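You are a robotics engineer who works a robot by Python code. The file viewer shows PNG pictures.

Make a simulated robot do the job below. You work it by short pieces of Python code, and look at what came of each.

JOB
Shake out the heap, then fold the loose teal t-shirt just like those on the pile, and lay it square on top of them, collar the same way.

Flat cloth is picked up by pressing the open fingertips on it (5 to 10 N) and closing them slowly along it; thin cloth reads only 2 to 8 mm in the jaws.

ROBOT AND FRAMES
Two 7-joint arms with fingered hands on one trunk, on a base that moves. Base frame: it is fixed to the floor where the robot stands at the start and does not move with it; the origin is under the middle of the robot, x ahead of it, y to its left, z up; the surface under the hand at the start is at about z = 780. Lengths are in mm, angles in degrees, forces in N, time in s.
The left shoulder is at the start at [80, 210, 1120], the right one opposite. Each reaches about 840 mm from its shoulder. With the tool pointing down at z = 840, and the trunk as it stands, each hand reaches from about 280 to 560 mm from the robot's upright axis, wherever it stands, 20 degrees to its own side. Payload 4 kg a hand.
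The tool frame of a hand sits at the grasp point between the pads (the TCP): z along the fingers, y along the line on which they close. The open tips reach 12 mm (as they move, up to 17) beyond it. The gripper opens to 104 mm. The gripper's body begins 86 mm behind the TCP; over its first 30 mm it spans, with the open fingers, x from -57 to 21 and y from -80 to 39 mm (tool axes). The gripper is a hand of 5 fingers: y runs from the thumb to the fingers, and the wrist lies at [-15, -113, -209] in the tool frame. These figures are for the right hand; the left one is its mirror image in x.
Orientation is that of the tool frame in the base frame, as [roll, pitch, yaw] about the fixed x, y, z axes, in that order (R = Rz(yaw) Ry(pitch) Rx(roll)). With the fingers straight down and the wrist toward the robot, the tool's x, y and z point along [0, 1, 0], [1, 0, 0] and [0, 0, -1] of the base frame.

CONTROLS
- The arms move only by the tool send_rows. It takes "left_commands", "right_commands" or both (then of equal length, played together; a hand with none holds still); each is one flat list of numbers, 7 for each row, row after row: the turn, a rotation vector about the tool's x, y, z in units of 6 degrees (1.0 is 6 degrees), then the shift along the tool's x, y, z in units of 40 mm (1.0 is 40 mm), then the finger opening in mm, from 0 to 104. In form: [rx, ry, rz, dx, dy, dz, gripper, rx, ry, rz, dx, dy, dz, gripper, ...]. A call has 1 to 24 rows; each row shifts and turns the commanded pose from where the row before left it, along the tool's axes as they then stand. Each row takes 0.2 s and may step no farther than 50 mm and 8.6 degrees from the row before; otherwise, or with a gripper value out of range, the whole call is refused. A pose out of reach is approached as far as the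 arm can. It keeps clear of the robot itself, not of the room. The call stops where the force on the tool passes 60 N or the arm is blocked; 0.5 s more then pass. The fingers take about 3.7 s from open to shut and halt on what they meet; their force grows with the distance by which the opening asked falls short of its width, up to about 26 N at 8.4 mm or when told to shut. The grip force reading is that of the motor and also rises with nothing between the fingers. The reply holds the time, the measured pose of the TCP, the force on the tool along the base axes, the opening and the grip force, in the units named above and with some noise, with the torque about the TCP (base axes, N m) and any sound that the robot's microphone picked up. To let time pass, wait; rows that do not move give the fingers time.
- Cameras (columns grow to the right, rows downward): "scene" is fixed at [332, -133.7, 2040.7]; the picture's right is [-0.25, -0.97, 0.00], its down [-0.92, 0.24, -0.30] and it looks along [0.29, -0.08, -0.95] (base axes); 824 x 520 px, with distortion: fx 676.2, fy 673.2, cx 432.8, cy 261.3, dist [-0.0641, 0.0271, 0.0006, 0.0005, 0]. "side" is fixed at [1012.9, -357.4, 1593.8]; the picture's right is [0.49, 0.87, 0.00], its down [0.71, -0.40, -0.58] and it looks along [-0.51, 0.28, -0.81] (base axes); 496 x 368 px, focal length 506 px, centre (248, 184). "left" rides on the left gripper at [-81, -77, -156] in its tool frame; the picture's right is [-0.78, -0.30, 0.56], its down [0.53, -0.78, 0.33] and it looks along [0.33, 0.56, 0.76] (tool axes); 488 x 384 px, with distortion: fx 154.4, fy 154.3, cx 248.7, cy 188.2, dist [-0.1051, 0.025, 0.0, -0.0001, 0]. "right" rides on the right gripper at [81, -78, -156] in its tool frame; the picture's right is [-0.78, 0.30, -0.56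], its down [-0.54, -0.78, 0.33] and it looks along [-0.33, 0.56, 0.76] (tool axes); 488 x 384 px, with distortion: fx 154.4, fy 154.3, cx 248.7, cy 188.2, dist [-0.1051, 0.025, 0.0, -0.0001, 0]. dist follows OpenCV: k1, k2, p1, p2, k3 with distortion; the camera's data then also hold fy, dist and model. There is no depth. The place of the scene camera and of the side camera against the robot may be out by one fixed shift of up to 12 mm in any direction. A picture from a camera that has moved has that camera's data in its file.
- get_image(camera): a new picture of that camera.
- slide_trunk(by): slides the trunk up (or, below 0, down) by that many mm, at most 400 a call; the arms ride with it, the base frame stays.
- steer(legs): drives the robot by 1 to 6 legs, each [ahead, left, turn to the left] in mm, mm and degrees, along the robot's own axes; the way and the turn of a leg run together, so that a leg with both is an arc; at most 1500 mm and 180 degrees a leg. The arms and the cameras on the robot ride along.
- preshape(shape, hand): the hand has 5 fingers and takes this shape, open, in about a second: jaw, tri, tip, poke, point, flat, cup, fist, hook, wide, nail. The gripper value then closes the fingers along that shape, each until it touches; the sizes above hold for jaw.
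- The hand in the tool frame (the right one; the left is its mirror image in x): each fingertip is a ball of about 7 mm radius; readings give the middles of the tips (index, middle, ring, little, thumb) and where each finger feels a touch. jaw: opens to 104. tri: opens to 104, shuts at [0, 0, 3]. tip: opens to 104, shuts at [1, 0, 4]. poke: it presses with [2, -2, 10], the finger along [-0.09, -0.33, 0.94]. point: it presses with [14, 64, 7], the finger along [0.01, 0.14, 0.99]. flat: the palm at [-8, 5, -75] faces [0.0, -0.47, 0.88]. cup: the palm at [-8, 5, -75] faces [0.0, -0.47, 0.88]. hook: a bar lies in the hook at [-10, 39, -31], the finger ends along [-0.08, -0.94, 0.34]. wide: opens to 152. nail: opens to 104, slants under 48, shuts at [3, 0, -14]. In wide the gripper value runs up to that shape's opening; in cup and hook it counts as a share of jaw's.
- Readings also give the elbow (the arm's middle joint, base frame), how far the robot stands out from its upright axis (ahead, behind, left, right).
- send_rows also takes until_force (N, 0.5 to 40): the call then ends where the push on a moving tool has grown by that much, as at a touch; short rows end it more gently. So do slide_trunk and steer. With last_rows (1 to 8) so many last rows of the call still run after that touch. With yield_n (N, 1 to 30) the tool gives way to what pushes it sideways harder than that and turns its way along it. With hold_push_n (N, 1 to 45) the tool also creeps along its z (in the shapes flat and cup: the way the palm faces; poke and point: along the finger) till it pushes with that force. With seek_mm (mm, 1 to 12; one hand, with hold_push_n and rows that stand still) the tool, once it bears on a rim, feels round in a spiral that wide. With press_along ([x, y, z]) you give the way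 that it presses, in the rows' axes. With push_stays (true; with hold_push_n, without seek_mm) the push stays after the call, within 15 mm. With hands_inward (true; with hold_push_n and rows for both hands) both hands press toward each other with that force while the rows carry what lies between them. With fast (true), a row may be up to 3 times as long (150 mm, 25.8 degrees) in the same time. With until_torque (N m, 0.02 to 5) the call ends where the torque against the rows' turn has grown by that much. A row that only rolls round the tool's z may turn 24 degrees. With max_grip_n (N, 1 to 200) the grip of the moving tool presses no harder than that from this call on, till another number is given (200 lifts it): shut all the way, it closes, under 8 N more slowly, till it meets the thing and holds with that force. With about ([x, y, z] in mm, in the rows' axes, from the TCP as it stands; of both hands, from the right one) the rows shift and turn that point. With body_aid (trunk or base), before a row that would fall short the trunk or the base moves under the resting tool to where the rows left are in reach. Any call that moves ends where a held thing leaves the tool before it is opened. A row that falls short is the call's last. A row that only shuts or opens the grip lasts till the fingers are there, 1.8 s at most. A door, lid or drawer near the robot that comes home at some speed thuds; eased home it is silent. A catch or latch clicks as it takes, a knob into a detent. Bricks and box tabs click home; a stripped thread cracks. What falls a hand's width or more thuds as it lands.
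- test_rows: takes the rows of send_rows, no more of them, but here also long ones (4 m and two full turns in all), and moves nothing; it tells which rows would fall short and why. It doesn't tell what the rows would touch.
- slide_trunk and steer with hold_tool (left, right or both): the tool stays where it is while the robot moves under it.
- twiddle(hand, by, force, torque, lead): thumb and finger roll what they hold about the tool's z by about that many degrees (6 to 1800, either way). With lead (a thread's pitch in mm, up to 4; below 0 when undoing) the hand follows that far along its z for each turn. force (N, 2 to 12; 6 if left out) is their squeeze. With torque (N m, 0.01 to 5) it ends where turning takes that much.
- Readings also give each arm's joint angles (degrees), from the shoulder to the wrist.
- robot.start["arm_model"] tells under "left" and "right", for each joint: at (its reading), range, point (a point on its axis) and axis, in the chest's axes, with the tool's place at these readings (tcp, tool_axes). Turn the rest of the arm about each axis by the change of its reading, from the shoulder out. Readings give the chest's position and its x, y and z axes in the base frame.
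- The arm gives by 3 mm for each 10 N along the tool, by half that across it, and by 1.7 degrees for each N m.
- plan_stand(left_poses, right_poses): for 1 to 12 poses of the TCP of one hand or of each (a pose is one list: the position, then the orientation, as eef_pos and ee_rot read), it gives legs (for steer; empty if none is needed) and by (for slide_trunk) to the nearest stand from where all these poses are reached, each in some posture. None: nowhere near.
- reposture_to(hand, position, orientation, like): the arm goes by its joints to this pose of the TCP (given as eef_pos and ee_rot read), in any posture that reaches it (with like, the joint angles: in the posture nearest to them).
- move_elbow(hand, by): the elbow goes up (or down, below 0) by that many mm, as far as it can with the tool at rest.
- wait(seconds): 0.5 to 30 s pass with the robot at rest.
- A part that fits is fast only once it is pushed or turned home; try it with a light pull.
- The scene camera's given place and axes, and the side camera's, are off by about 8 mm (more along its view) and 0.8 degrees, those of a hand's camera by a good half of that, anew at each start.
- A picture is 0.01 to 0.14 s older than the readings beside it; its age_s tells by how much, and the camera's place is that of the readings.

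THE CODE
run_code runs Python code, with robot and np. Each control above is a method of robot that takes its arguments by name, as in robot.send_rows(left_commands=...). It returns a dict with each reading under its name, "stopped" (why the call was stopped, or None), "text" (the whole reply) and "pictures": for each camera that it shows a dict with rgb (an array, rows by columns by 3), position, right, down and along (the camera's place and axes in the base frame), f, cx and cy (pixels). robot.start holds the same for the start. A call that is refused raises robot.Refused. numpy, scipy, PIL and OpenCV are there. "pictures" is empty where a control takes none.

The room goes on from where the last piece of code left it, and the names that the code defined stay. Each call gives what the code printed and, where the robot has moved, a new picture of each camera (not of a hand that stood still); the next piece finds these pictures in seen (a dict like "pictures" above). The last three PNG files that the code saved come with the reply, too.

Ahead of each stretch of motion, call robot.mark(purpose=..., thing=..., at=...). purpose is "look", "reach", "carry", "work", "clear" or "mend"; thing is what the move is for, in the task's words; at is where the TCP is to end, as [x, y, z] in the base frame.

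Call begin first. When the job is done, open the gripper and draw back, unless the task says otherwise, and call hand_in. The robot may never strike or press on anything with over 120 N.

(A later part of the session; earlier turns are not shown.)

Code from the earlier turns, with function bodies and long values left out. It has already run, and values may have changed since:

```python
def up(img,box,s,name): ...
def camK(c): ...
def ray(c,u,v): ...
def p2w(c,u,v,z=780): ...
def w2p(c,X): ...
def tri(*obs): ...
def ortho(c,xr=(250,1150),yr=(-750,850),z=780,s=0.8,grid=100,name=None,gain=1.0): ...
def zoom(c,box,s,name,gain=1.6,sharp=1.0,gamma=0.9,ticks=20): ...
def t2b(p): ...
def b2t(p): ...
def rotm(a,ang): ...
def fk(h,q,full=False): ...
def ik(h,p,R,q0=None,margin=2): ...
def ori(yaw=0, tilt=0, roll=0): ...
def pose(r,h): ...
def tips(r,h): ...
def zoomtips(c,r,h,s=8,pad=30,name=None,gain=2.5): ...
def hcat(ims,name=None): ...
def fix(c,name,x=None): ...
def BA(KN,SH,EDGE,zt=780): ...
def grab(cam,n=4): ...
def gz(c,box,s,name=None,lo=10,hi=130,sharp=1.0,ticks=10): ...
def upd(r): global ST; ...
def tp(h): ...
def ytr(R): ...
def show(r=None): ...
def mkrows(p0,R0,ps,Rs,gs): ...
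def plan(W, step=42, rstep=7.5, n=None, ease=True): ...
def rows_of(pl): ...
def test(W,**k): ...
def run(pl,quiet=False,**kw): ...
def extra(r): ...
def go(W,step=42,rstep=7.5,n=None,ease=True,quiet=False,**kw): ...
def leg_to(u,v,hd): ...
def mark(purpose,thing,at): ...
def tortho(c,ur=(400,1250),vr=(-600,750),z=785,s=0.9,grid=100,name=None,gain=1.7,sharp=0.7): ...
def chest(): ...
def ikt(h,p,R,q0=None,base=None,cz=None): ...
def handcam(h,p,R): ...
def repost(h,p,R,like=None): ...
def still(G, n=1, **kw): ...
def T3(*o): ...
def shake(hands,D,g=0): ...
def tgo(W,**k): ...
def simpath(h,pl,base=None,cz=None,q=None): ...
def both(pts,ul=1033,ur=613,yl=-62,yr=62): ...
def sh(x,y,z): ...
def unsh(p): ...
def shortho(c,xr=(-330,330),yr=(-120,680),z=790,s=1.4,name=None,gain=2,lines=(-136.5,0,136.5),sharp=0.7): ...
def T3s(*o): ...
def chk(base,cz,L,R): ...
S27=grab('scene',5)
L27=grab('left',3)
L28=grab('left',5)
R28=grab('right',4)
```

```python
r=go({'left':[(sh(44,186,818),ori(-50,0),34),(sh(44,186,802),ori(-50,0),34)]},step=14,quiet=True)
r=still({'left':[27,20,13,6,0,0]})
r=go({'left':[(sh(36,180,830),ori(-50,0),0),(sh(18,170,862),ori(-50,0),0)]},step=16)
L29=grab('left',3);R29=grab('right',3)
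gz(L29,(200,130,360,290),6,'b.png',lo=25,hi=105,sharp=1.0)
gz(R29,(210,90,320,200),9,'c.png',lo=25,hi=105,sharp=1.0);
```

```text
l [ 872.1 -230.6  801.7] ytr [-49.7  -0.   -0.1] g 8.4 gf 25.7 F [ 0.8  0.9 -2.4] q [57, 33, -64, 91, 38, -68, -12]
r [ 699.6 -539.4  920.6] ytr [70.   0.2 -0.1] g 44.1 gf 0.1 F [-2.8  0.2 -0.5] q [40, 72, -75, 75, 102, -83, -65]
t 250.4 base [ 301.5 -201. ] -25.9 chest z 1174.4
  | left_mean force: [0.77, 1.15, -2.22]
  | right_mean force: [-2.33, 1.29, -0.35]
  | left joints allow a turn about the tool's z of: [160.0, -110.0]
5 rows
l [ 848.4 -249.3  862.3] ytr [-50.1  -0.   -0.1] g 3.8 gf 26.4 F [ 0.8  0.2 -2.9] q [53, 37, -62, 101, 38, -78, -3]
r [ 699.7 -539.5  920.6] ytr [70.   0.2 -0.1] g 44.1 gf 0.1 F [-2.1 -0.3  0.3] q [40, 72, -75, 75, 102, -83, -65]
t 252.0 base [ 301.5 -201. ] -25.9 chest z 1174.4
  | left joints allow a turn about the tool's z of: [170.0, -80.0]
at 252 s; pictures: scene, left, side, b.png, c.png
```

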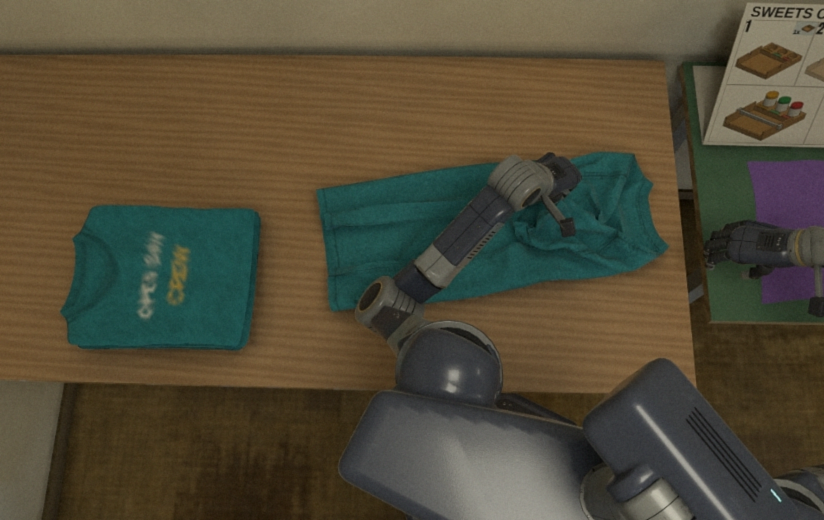

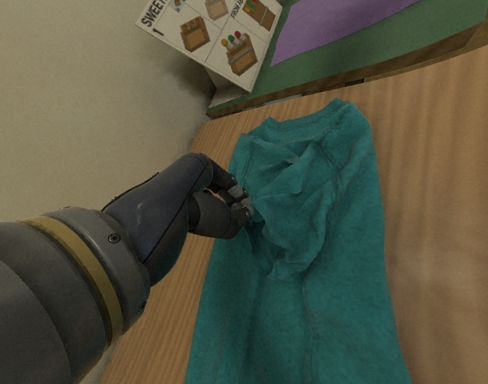

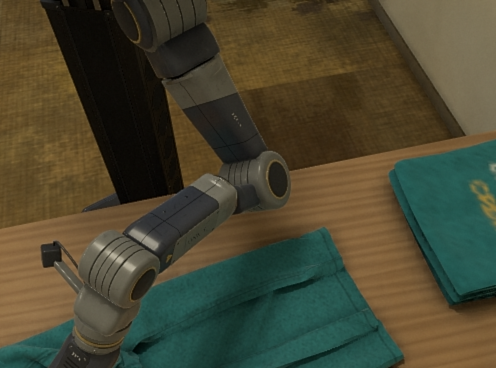

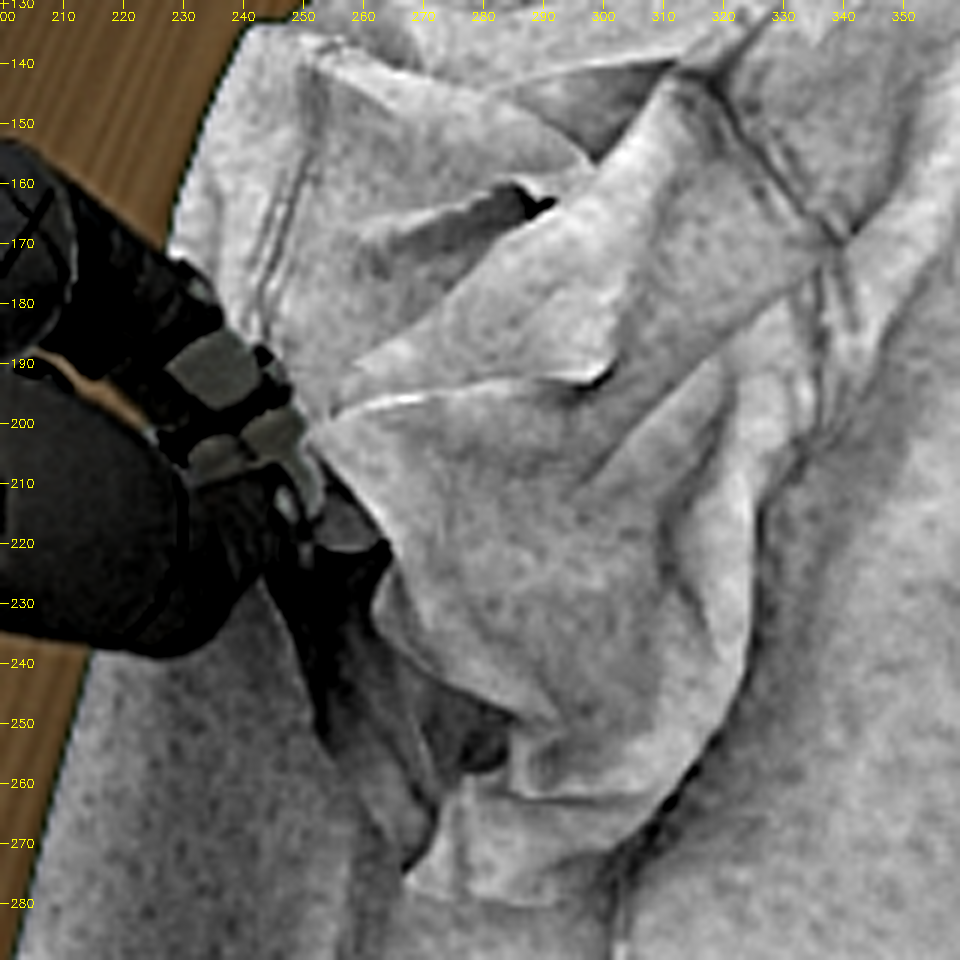

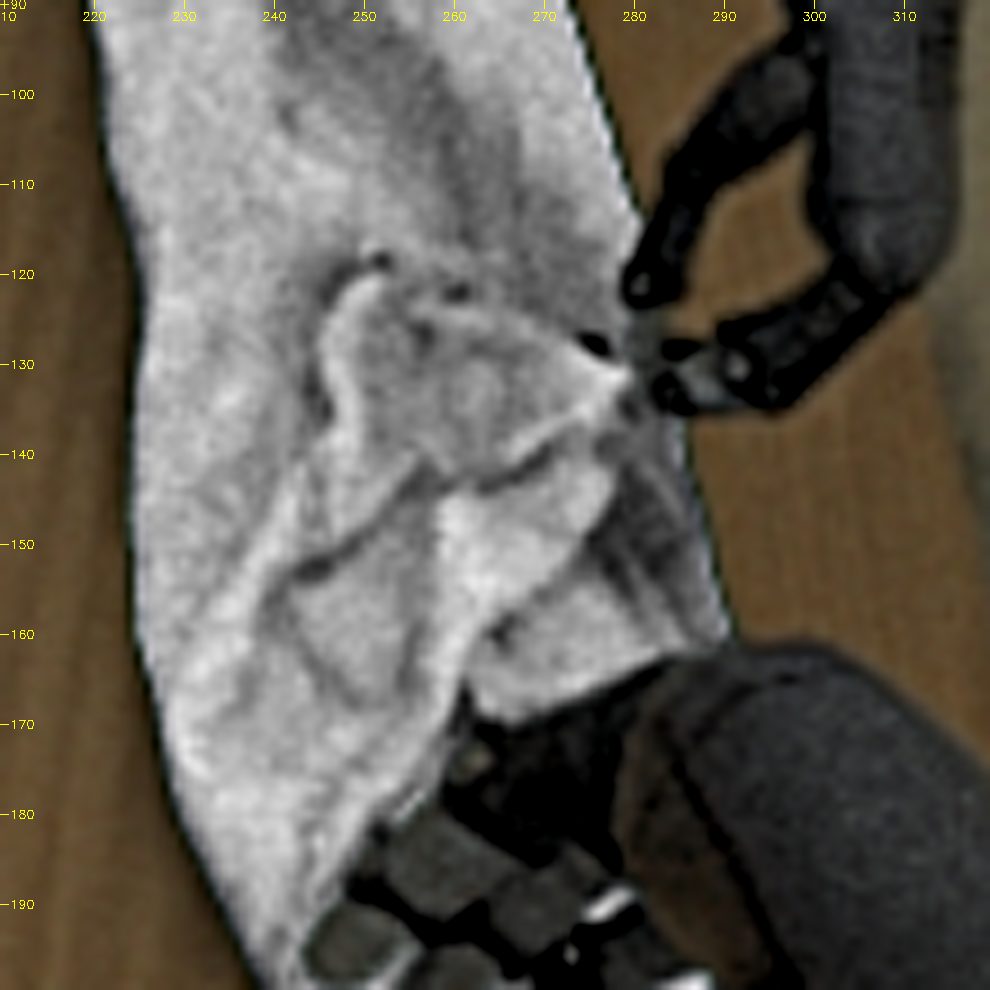

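```python
r=tgo({'left':[(sh(-60,150,930),ori(-50,0),0),(sh(-140,138,955),ori(-50,0),0),(sh(-205,132,936),ori(-50,0),0)]},step=26)
S30=grab('scene',2);R30=grab('right',2)
shortho(R30,name='a.png',z=790,xr=(-260,200),yr=(-100,400),s=2);
shortho(S30,name='b.png',z=790,xr=(-260,200),yr=(-100,400),s=2);
```

```text
11 rows
l [ 630.2 -312.5  934.4] ytr [-50.2  -0.1  -0.1] g 3.5 gf 25.8 F [ 1.3  1.9 -2.7] q [30, 37, -73, 134, 21, -107, 39]
r [ 699.6 -539.8  920.5] ytr [70.   0.3 -0.1] g 44.1 gf 0.1 F [-0.5  0.1  0.2] q [40, 72, -75, 75, 102, -83, -65]
t 255.0 base [ 301.5 -201. ] -25.9 chest z 1174.3
  | left joints allow a turn about the tool's z of: [240.0, -10.0]
at 256 s; pictures: scene, left, side, a.png, b.png
```

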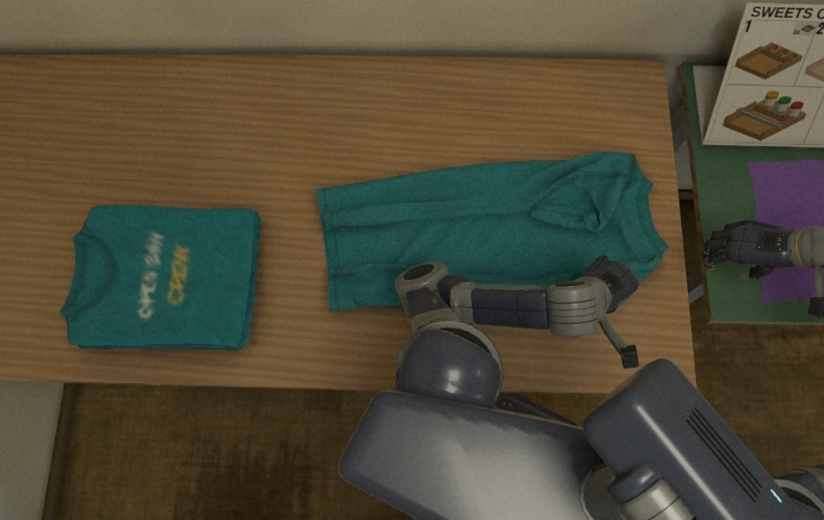

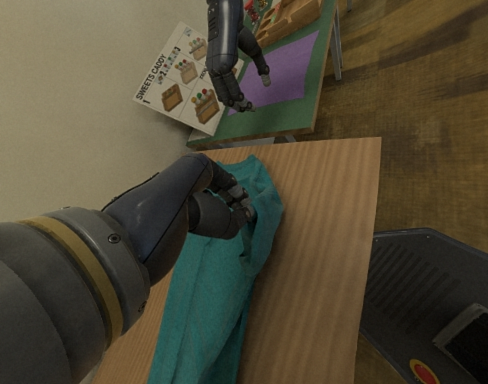

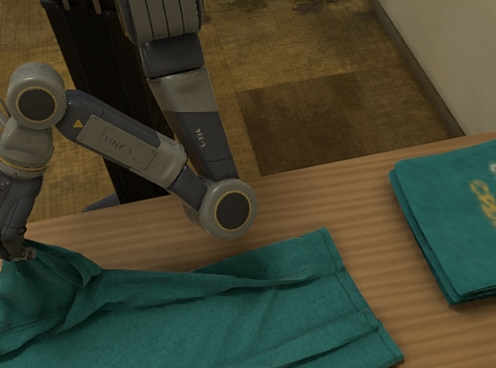

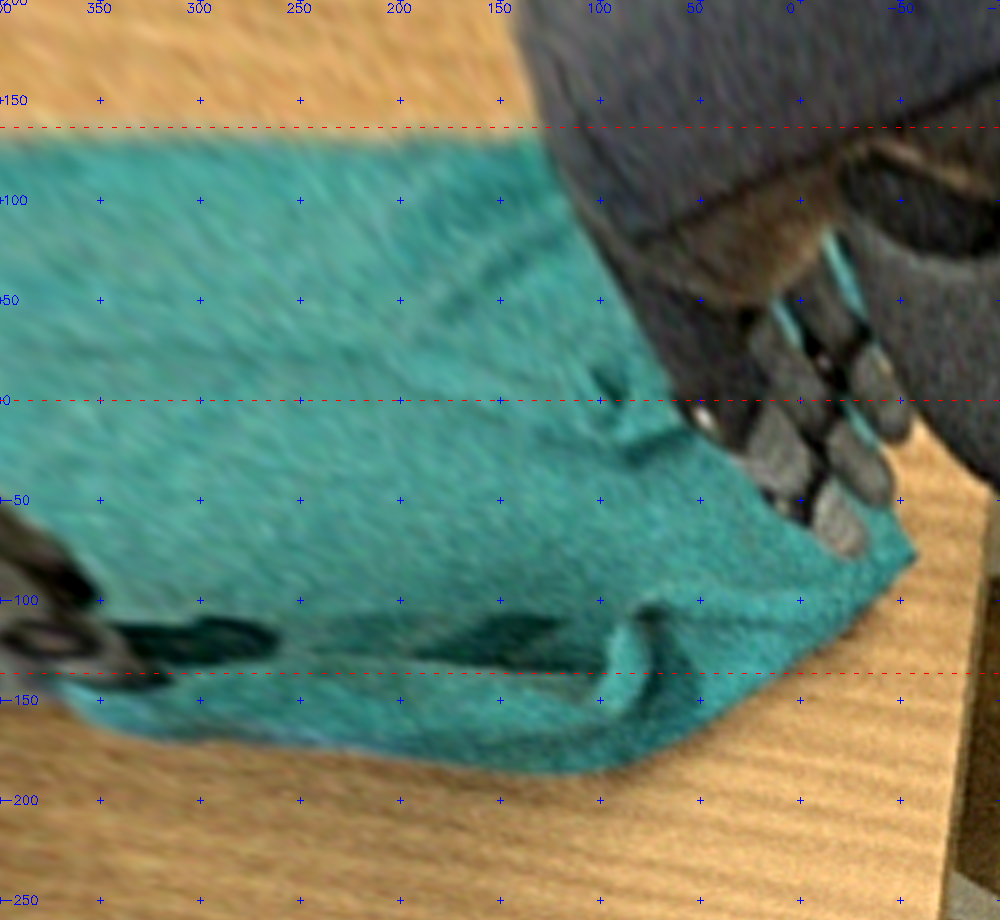

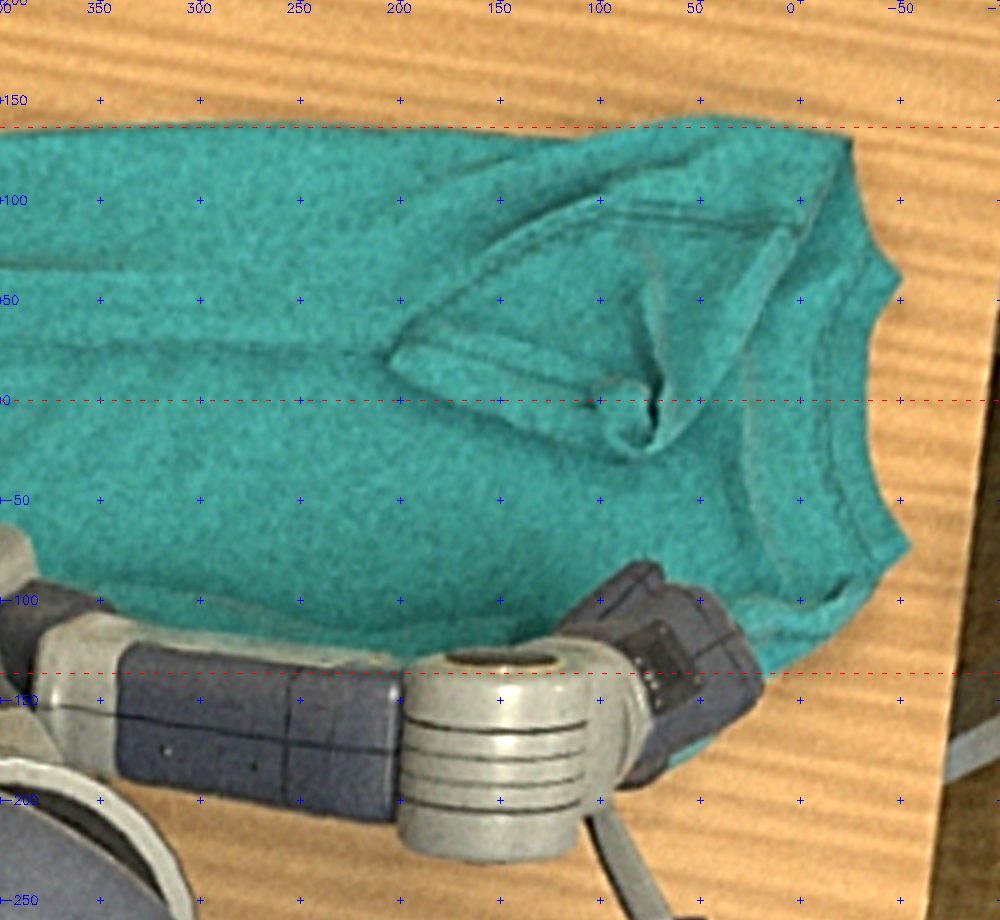

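```python
import inspect
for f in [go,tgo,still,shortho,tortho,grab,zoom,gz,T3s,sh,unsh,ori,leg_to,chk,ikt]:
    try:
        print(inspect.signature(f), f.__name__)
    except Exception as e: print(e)
print(tp('left')[0], tp('right')[0])
c=grab('scene',3); s=grab('side',3)
zoom(c,(250,60,824,520),2,'a.png',1.2)
zoom(s,(0,0,496,368),2,'b.png',1.2)
```

```text
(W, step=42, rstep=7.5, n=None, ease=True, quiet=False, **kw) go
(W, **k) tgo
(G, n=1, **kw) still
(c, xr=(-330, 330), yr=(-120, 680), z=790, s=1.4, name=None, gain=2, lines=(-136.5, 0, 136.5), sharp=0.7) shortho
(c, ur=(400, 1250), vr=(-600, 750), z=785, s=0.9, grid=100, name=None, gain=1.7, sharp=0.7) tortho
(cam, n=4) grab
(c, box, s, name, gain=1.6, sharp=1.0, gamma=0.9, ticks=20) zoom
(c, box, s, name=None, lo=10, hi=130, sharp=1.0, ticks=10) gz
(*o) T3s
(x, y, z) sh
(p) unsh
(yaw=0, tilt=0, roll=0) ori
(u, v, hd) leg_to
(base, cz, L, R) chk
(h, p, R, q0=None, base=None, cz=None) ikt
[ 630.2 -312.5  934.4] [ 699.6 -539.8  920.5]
at 256 s; pictures: a.png, b.png
```

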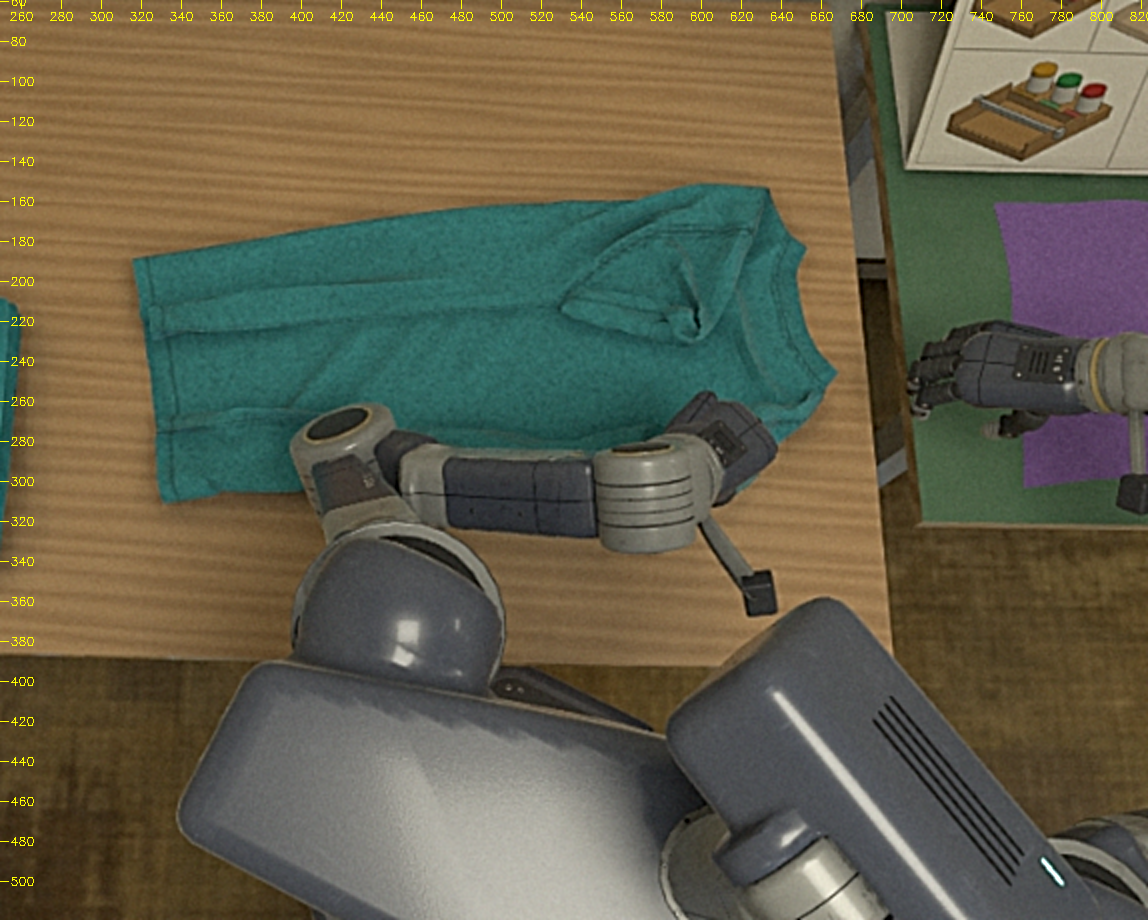

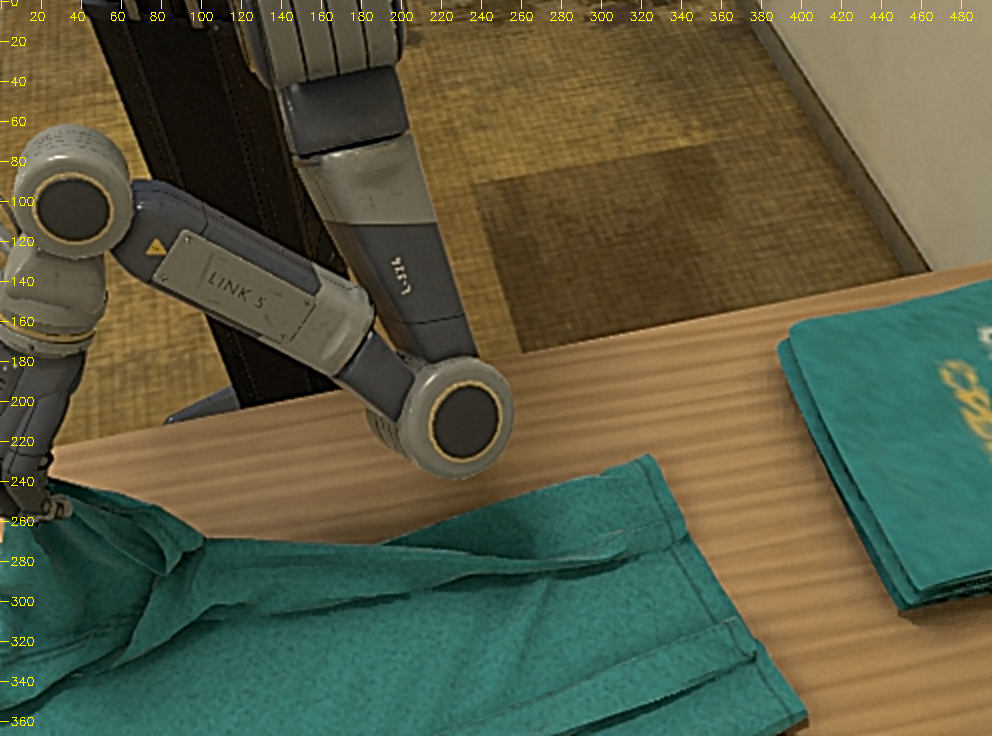

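```python
l=grab('left',4); r_=grab('right',4)
zoom(l,(0,0,488,384),2.2,'a.png',1.5)
zoom(r_,(0,0,488,384),2.2,'b.png',1.5)
im=shortho(c,(-330,330),(-120,680),790,1.4,'c.png')
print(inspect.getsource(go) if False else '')
```

```text
at 256 s; pictures: a.png, b.png, c.png
```

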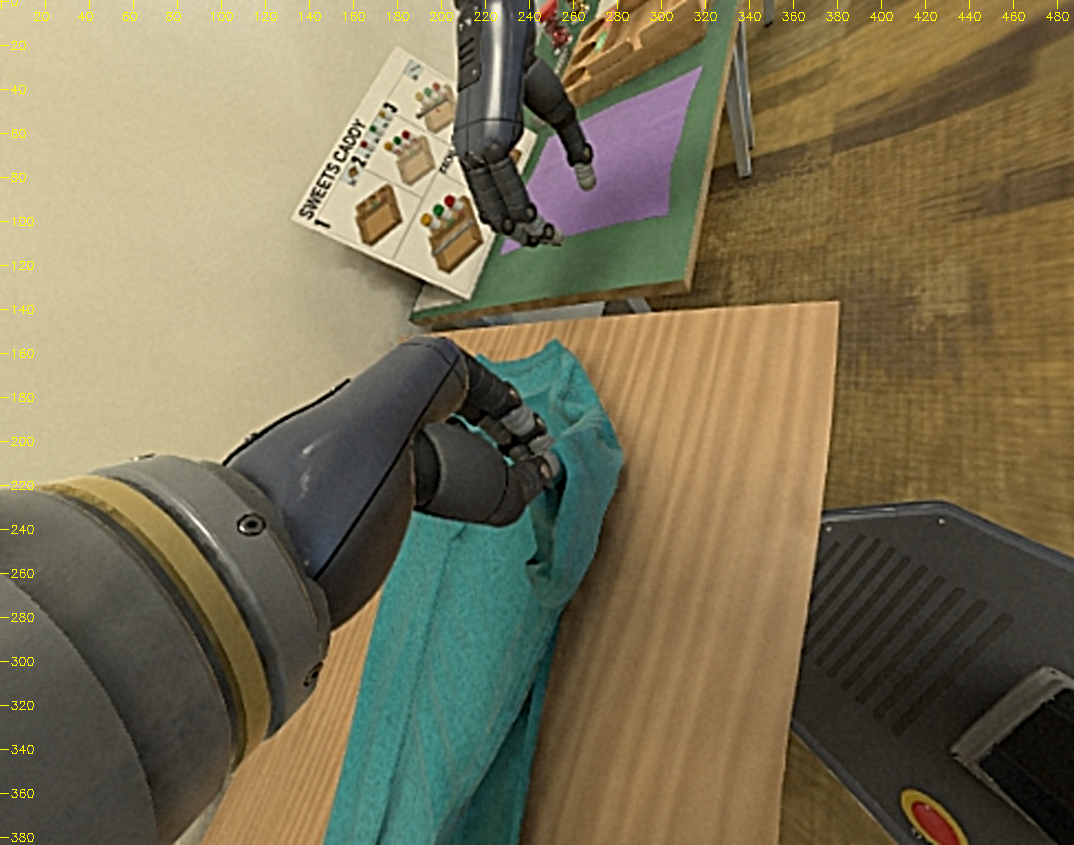

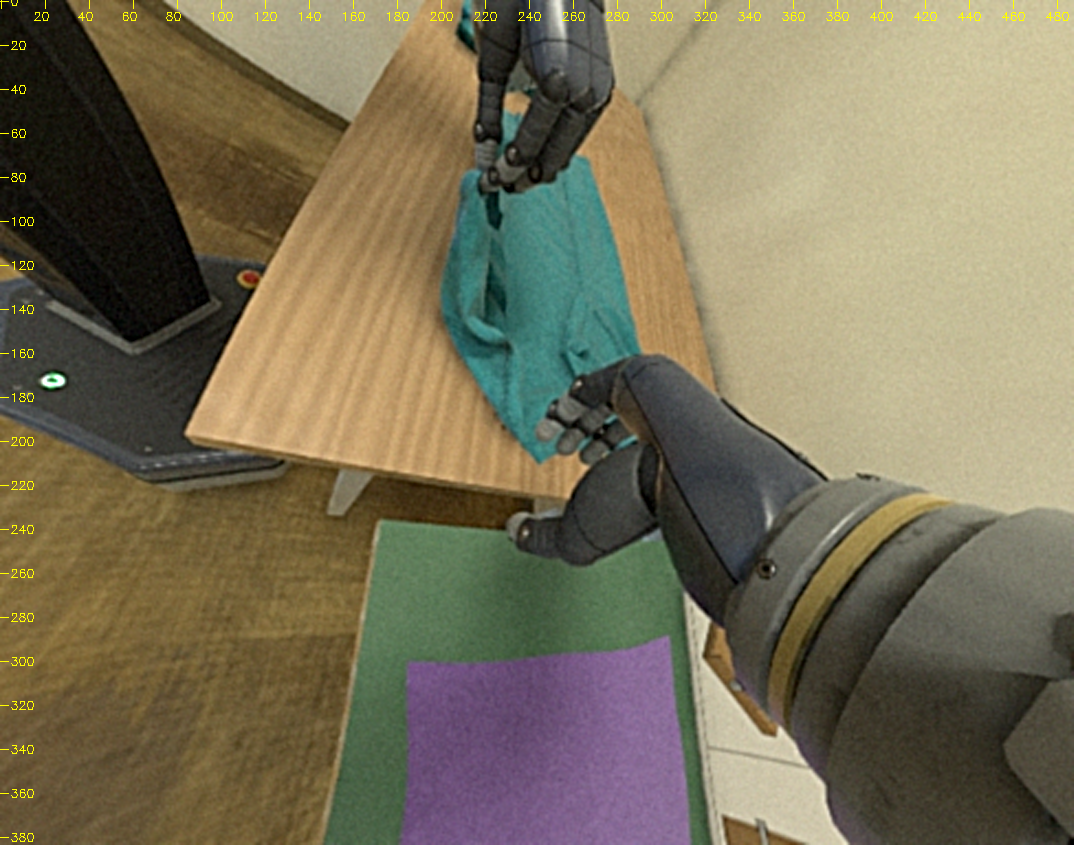

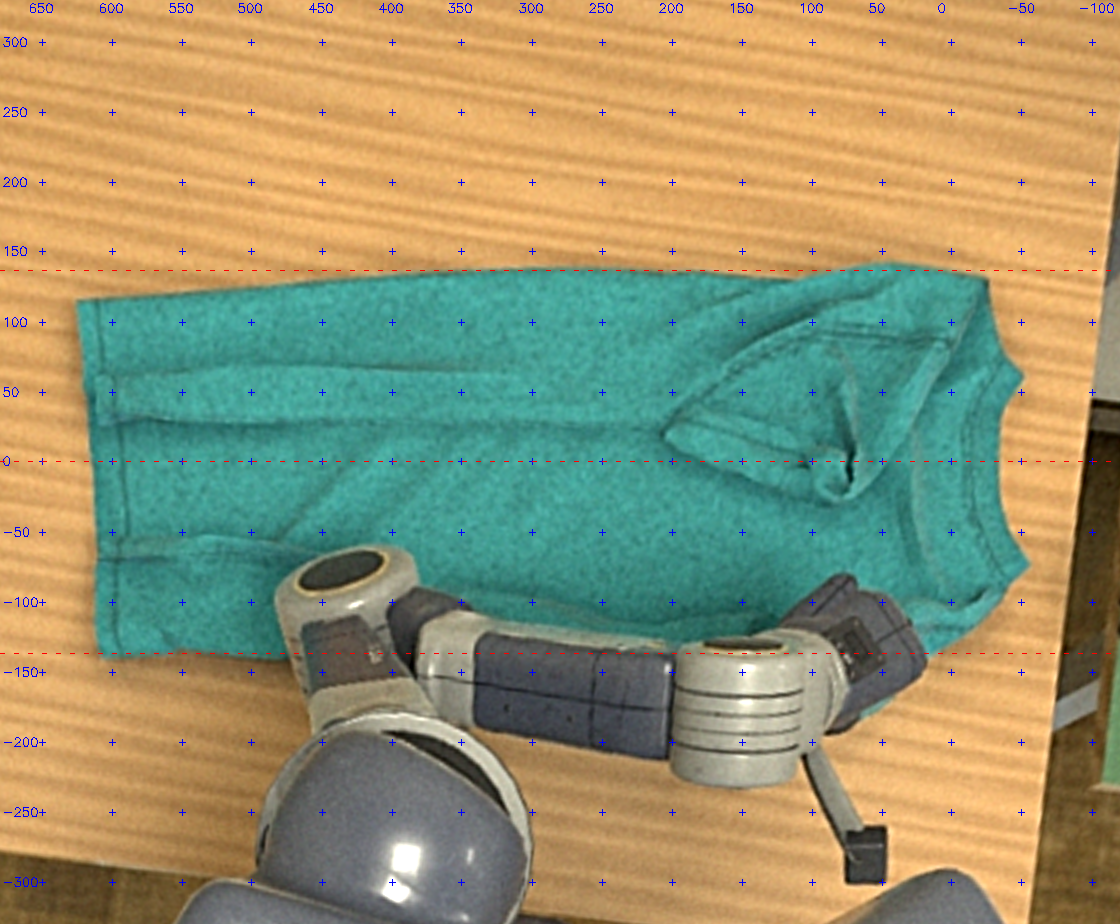

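```python
l=grab('left',8); r_=grab('right',8); c=grab('scene',6)
zoom(l,(200,140,310,300),6,'a.png',1.5,ticks=10)
zoom(r_,(180,50,310,220),6,'b.png',1.5,ticks=10)
zoom(c,(560,200,690,320),8,'c.png',1.8,ticks=10)
```

```text
at 256 s; pictures: a.png, b.png, c.png
```

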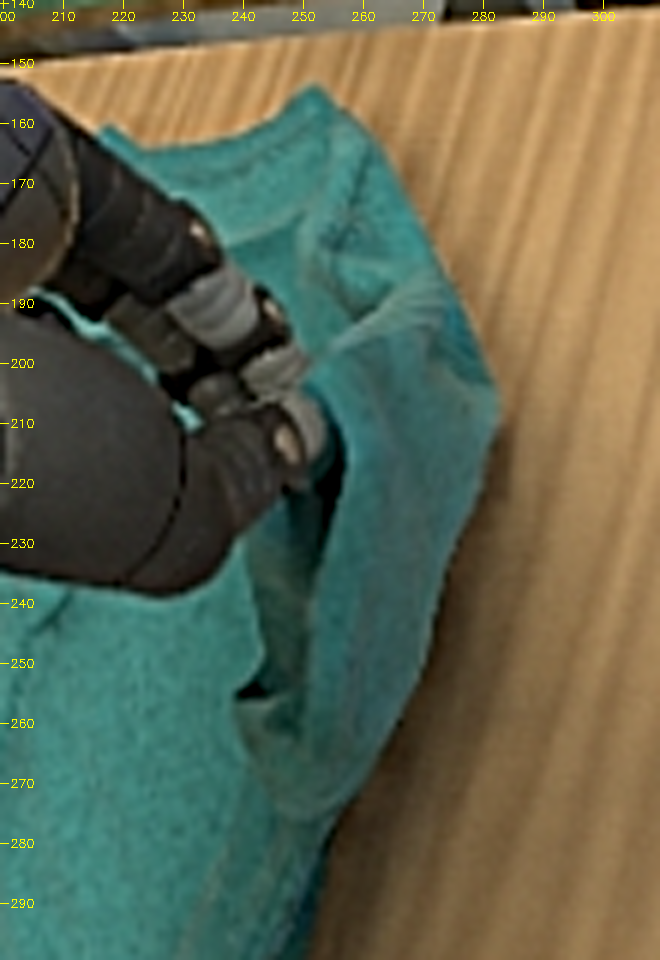

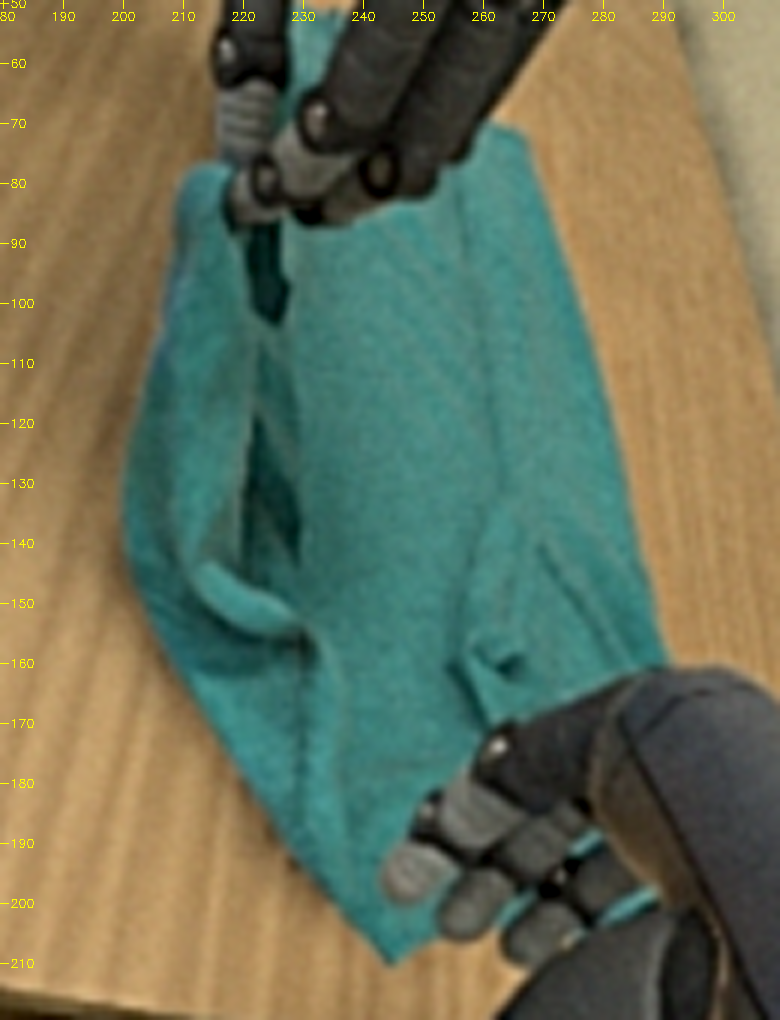

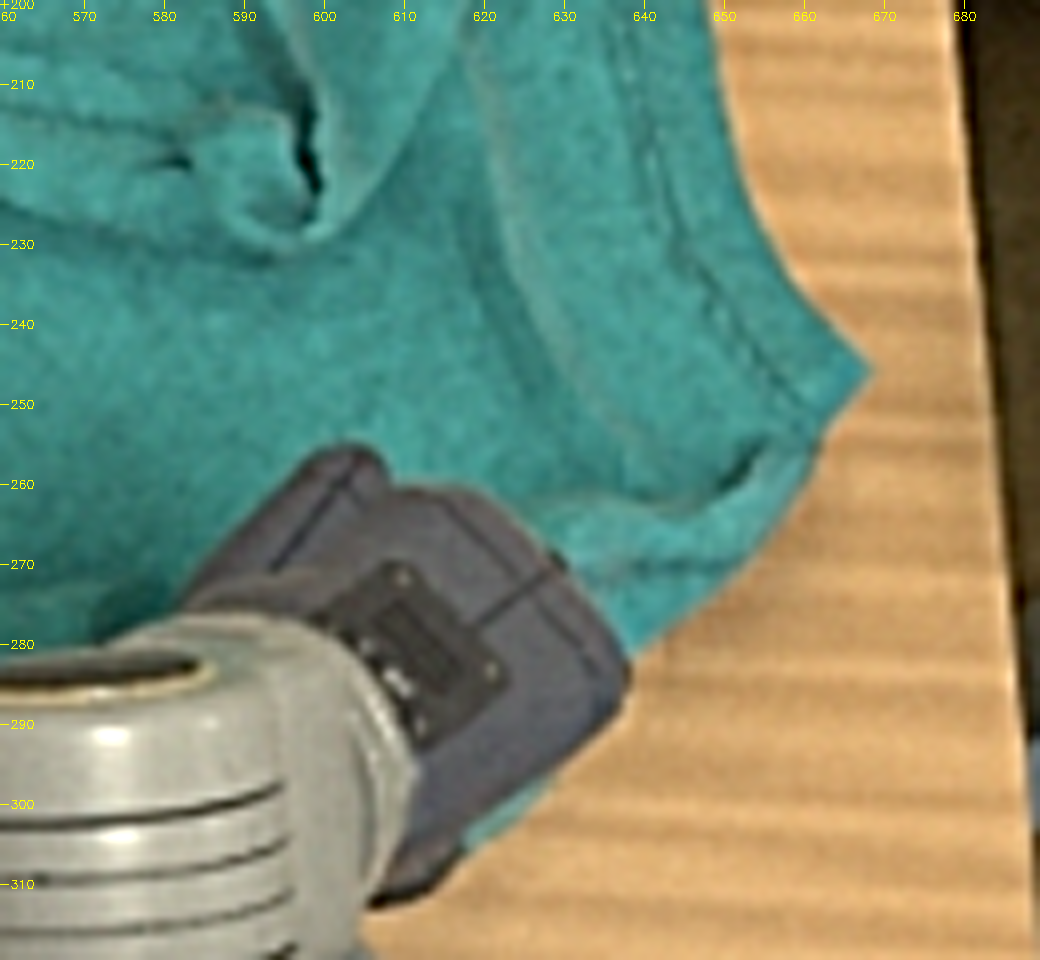

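```python
mark('mend','near sleeve of the teal t-shirt, folded in again',sh(12,135,840))
R=ori(-50,0)
W={'left':[(sh(-140,130,955),R,0),(sh(-55,128,918),R,0),(sh(12,132,842),R,0)]}
r=tgo(W,step=30)
c=grab('scene',4); r_=grab('right',4); l=grab('left',4)
shortho(c,(-330,330),(-120,680),790,1.4,'a.png')
zoom(r_,(180,50,330,220),6,'b.png',1.5,ticks=10)
zoom(l,(120,80,400,384),3,'c.png',1.5,ticks=20)
```

```text
10 rows
l [ 848.1 -286.7  843.5] ytr [-50.2   0.2   0.3] g 3.5 gf 25.5 F [ 0.2  1.2 -4.5] q [46, 37, -63, 96, 34, -74, 1]
r [ 699.6 -539.5  920.6] ytr [70.   0.2 -0.1] g 44.1 gf 0.0 F [-1.7 -0.8  0.3] q [41, 72, -75, 75, 102, -83, -65]
t 258.1 base [ 301.5 -201. ] -25.9 chest z 1174.7
  | left joints allow a turn about the tool's z of: [170.0, -90.0]
at 258 s; pictures: scene, left, side, a.png, b.png, c.png
```

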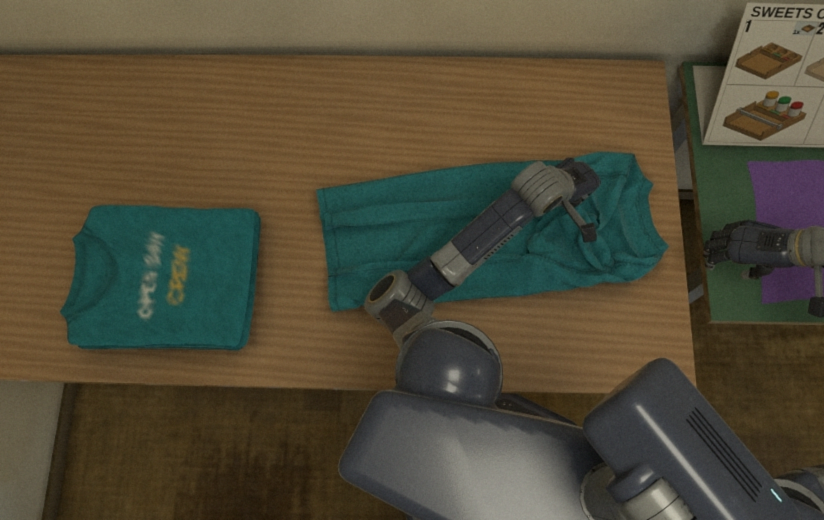

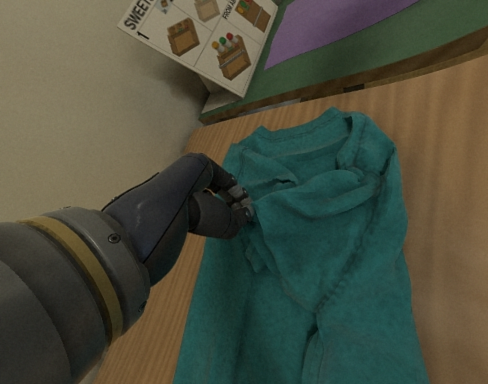

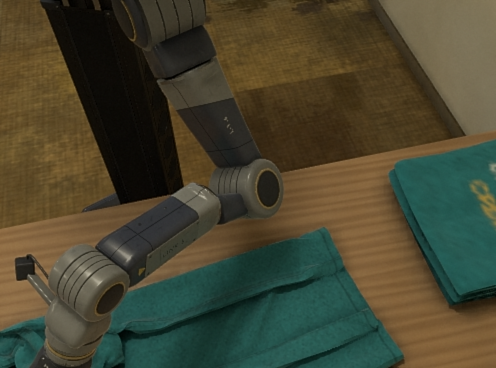

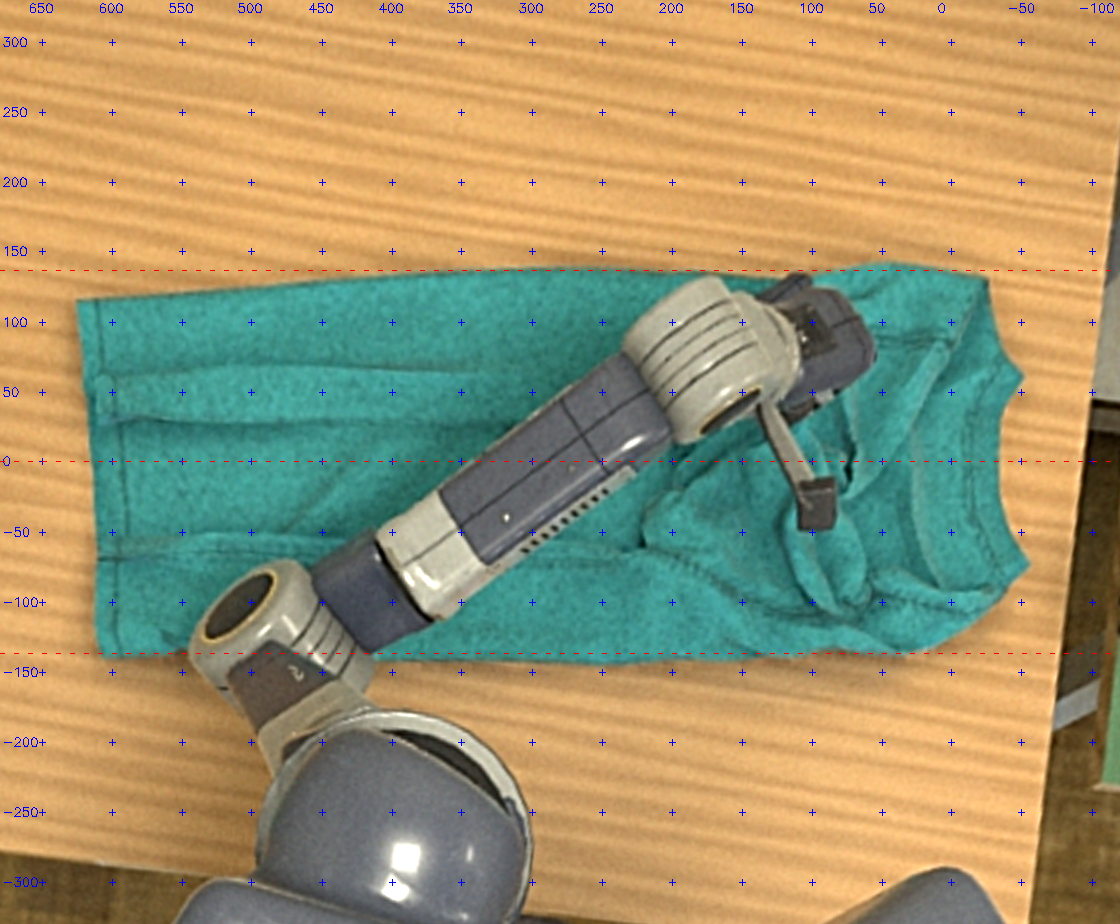

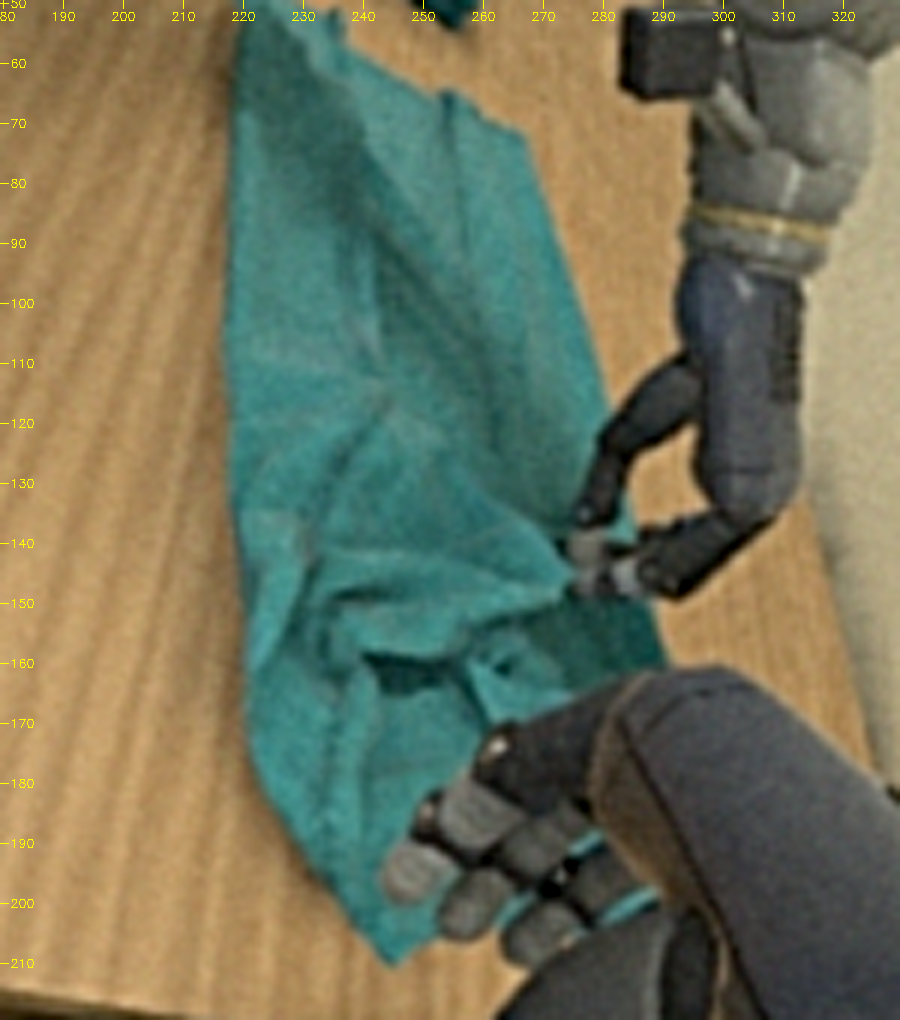

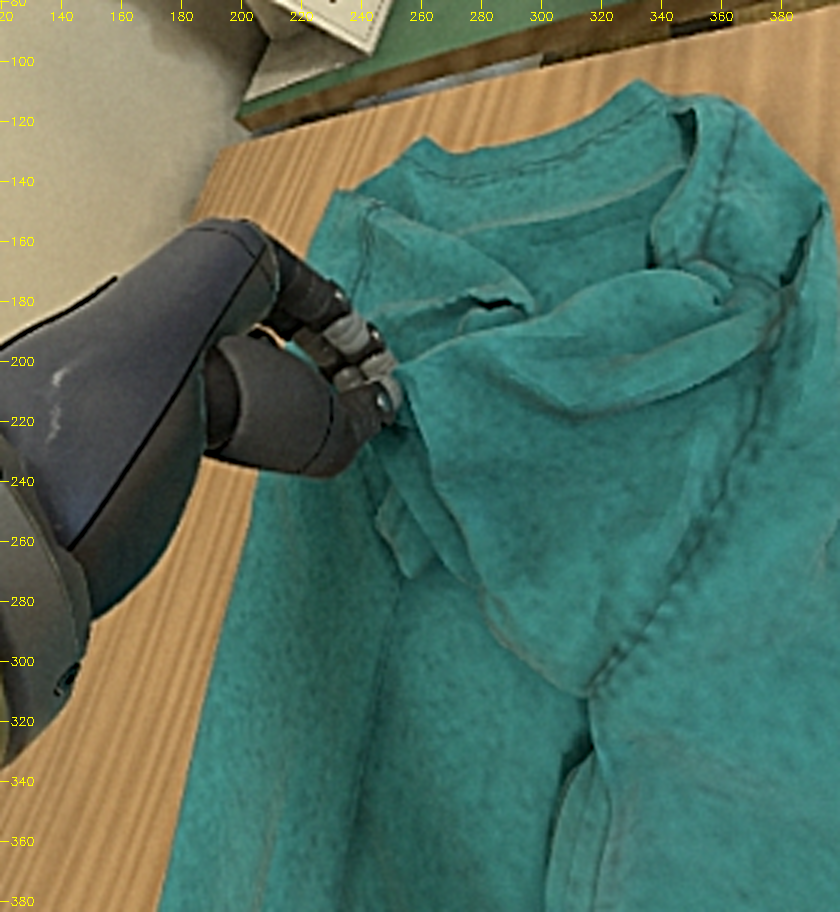

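```python
mark('mend','near sleeve of the teal t-shirt, laid flat',sh(38,152,812))
R=ori(-50,0)
W={'left':[(sh(30,146,826),R,0),(sh(38,152,812),R,0)]}
r=tgo(W,step=15)
c=grab('scene',4); r_=grab('right',4); l=grab('left',4)
shortho(c,(-330,330),(-120,680),790,1.4,'a.png')
zoom(r_,(180,50,330,220),6,'b.png',1.5,ticks=10)
zoom(l,(120,60,440,384),3,'c.png',1.5,ticks=20)
```

```text
3 rows
l [ 870.7 -263.7  812.2] ytr [-49.8  -0.    0.1] g 3.5 gf 25.6 F [ 0.5  0.  -1.3] q [50, 36, -65, 91, 37, -68, -5]
r [ 699.7 -539.4  920.6] ytr [70.   0.2 -0.1] g 44.1 gf 0.1 F [-1.6 -0.5 -0.5] q [41, 72, -75, 75, 102, -83, -65]
t 259.1 base [ 301.5 -201. ] -25.9 chest z 1174.7
  | left joints allow a turn about the tool's z of: [150.0, -110.0]
at 260 s; pictures: scene, left, side, a.png, b.png, c.png
```

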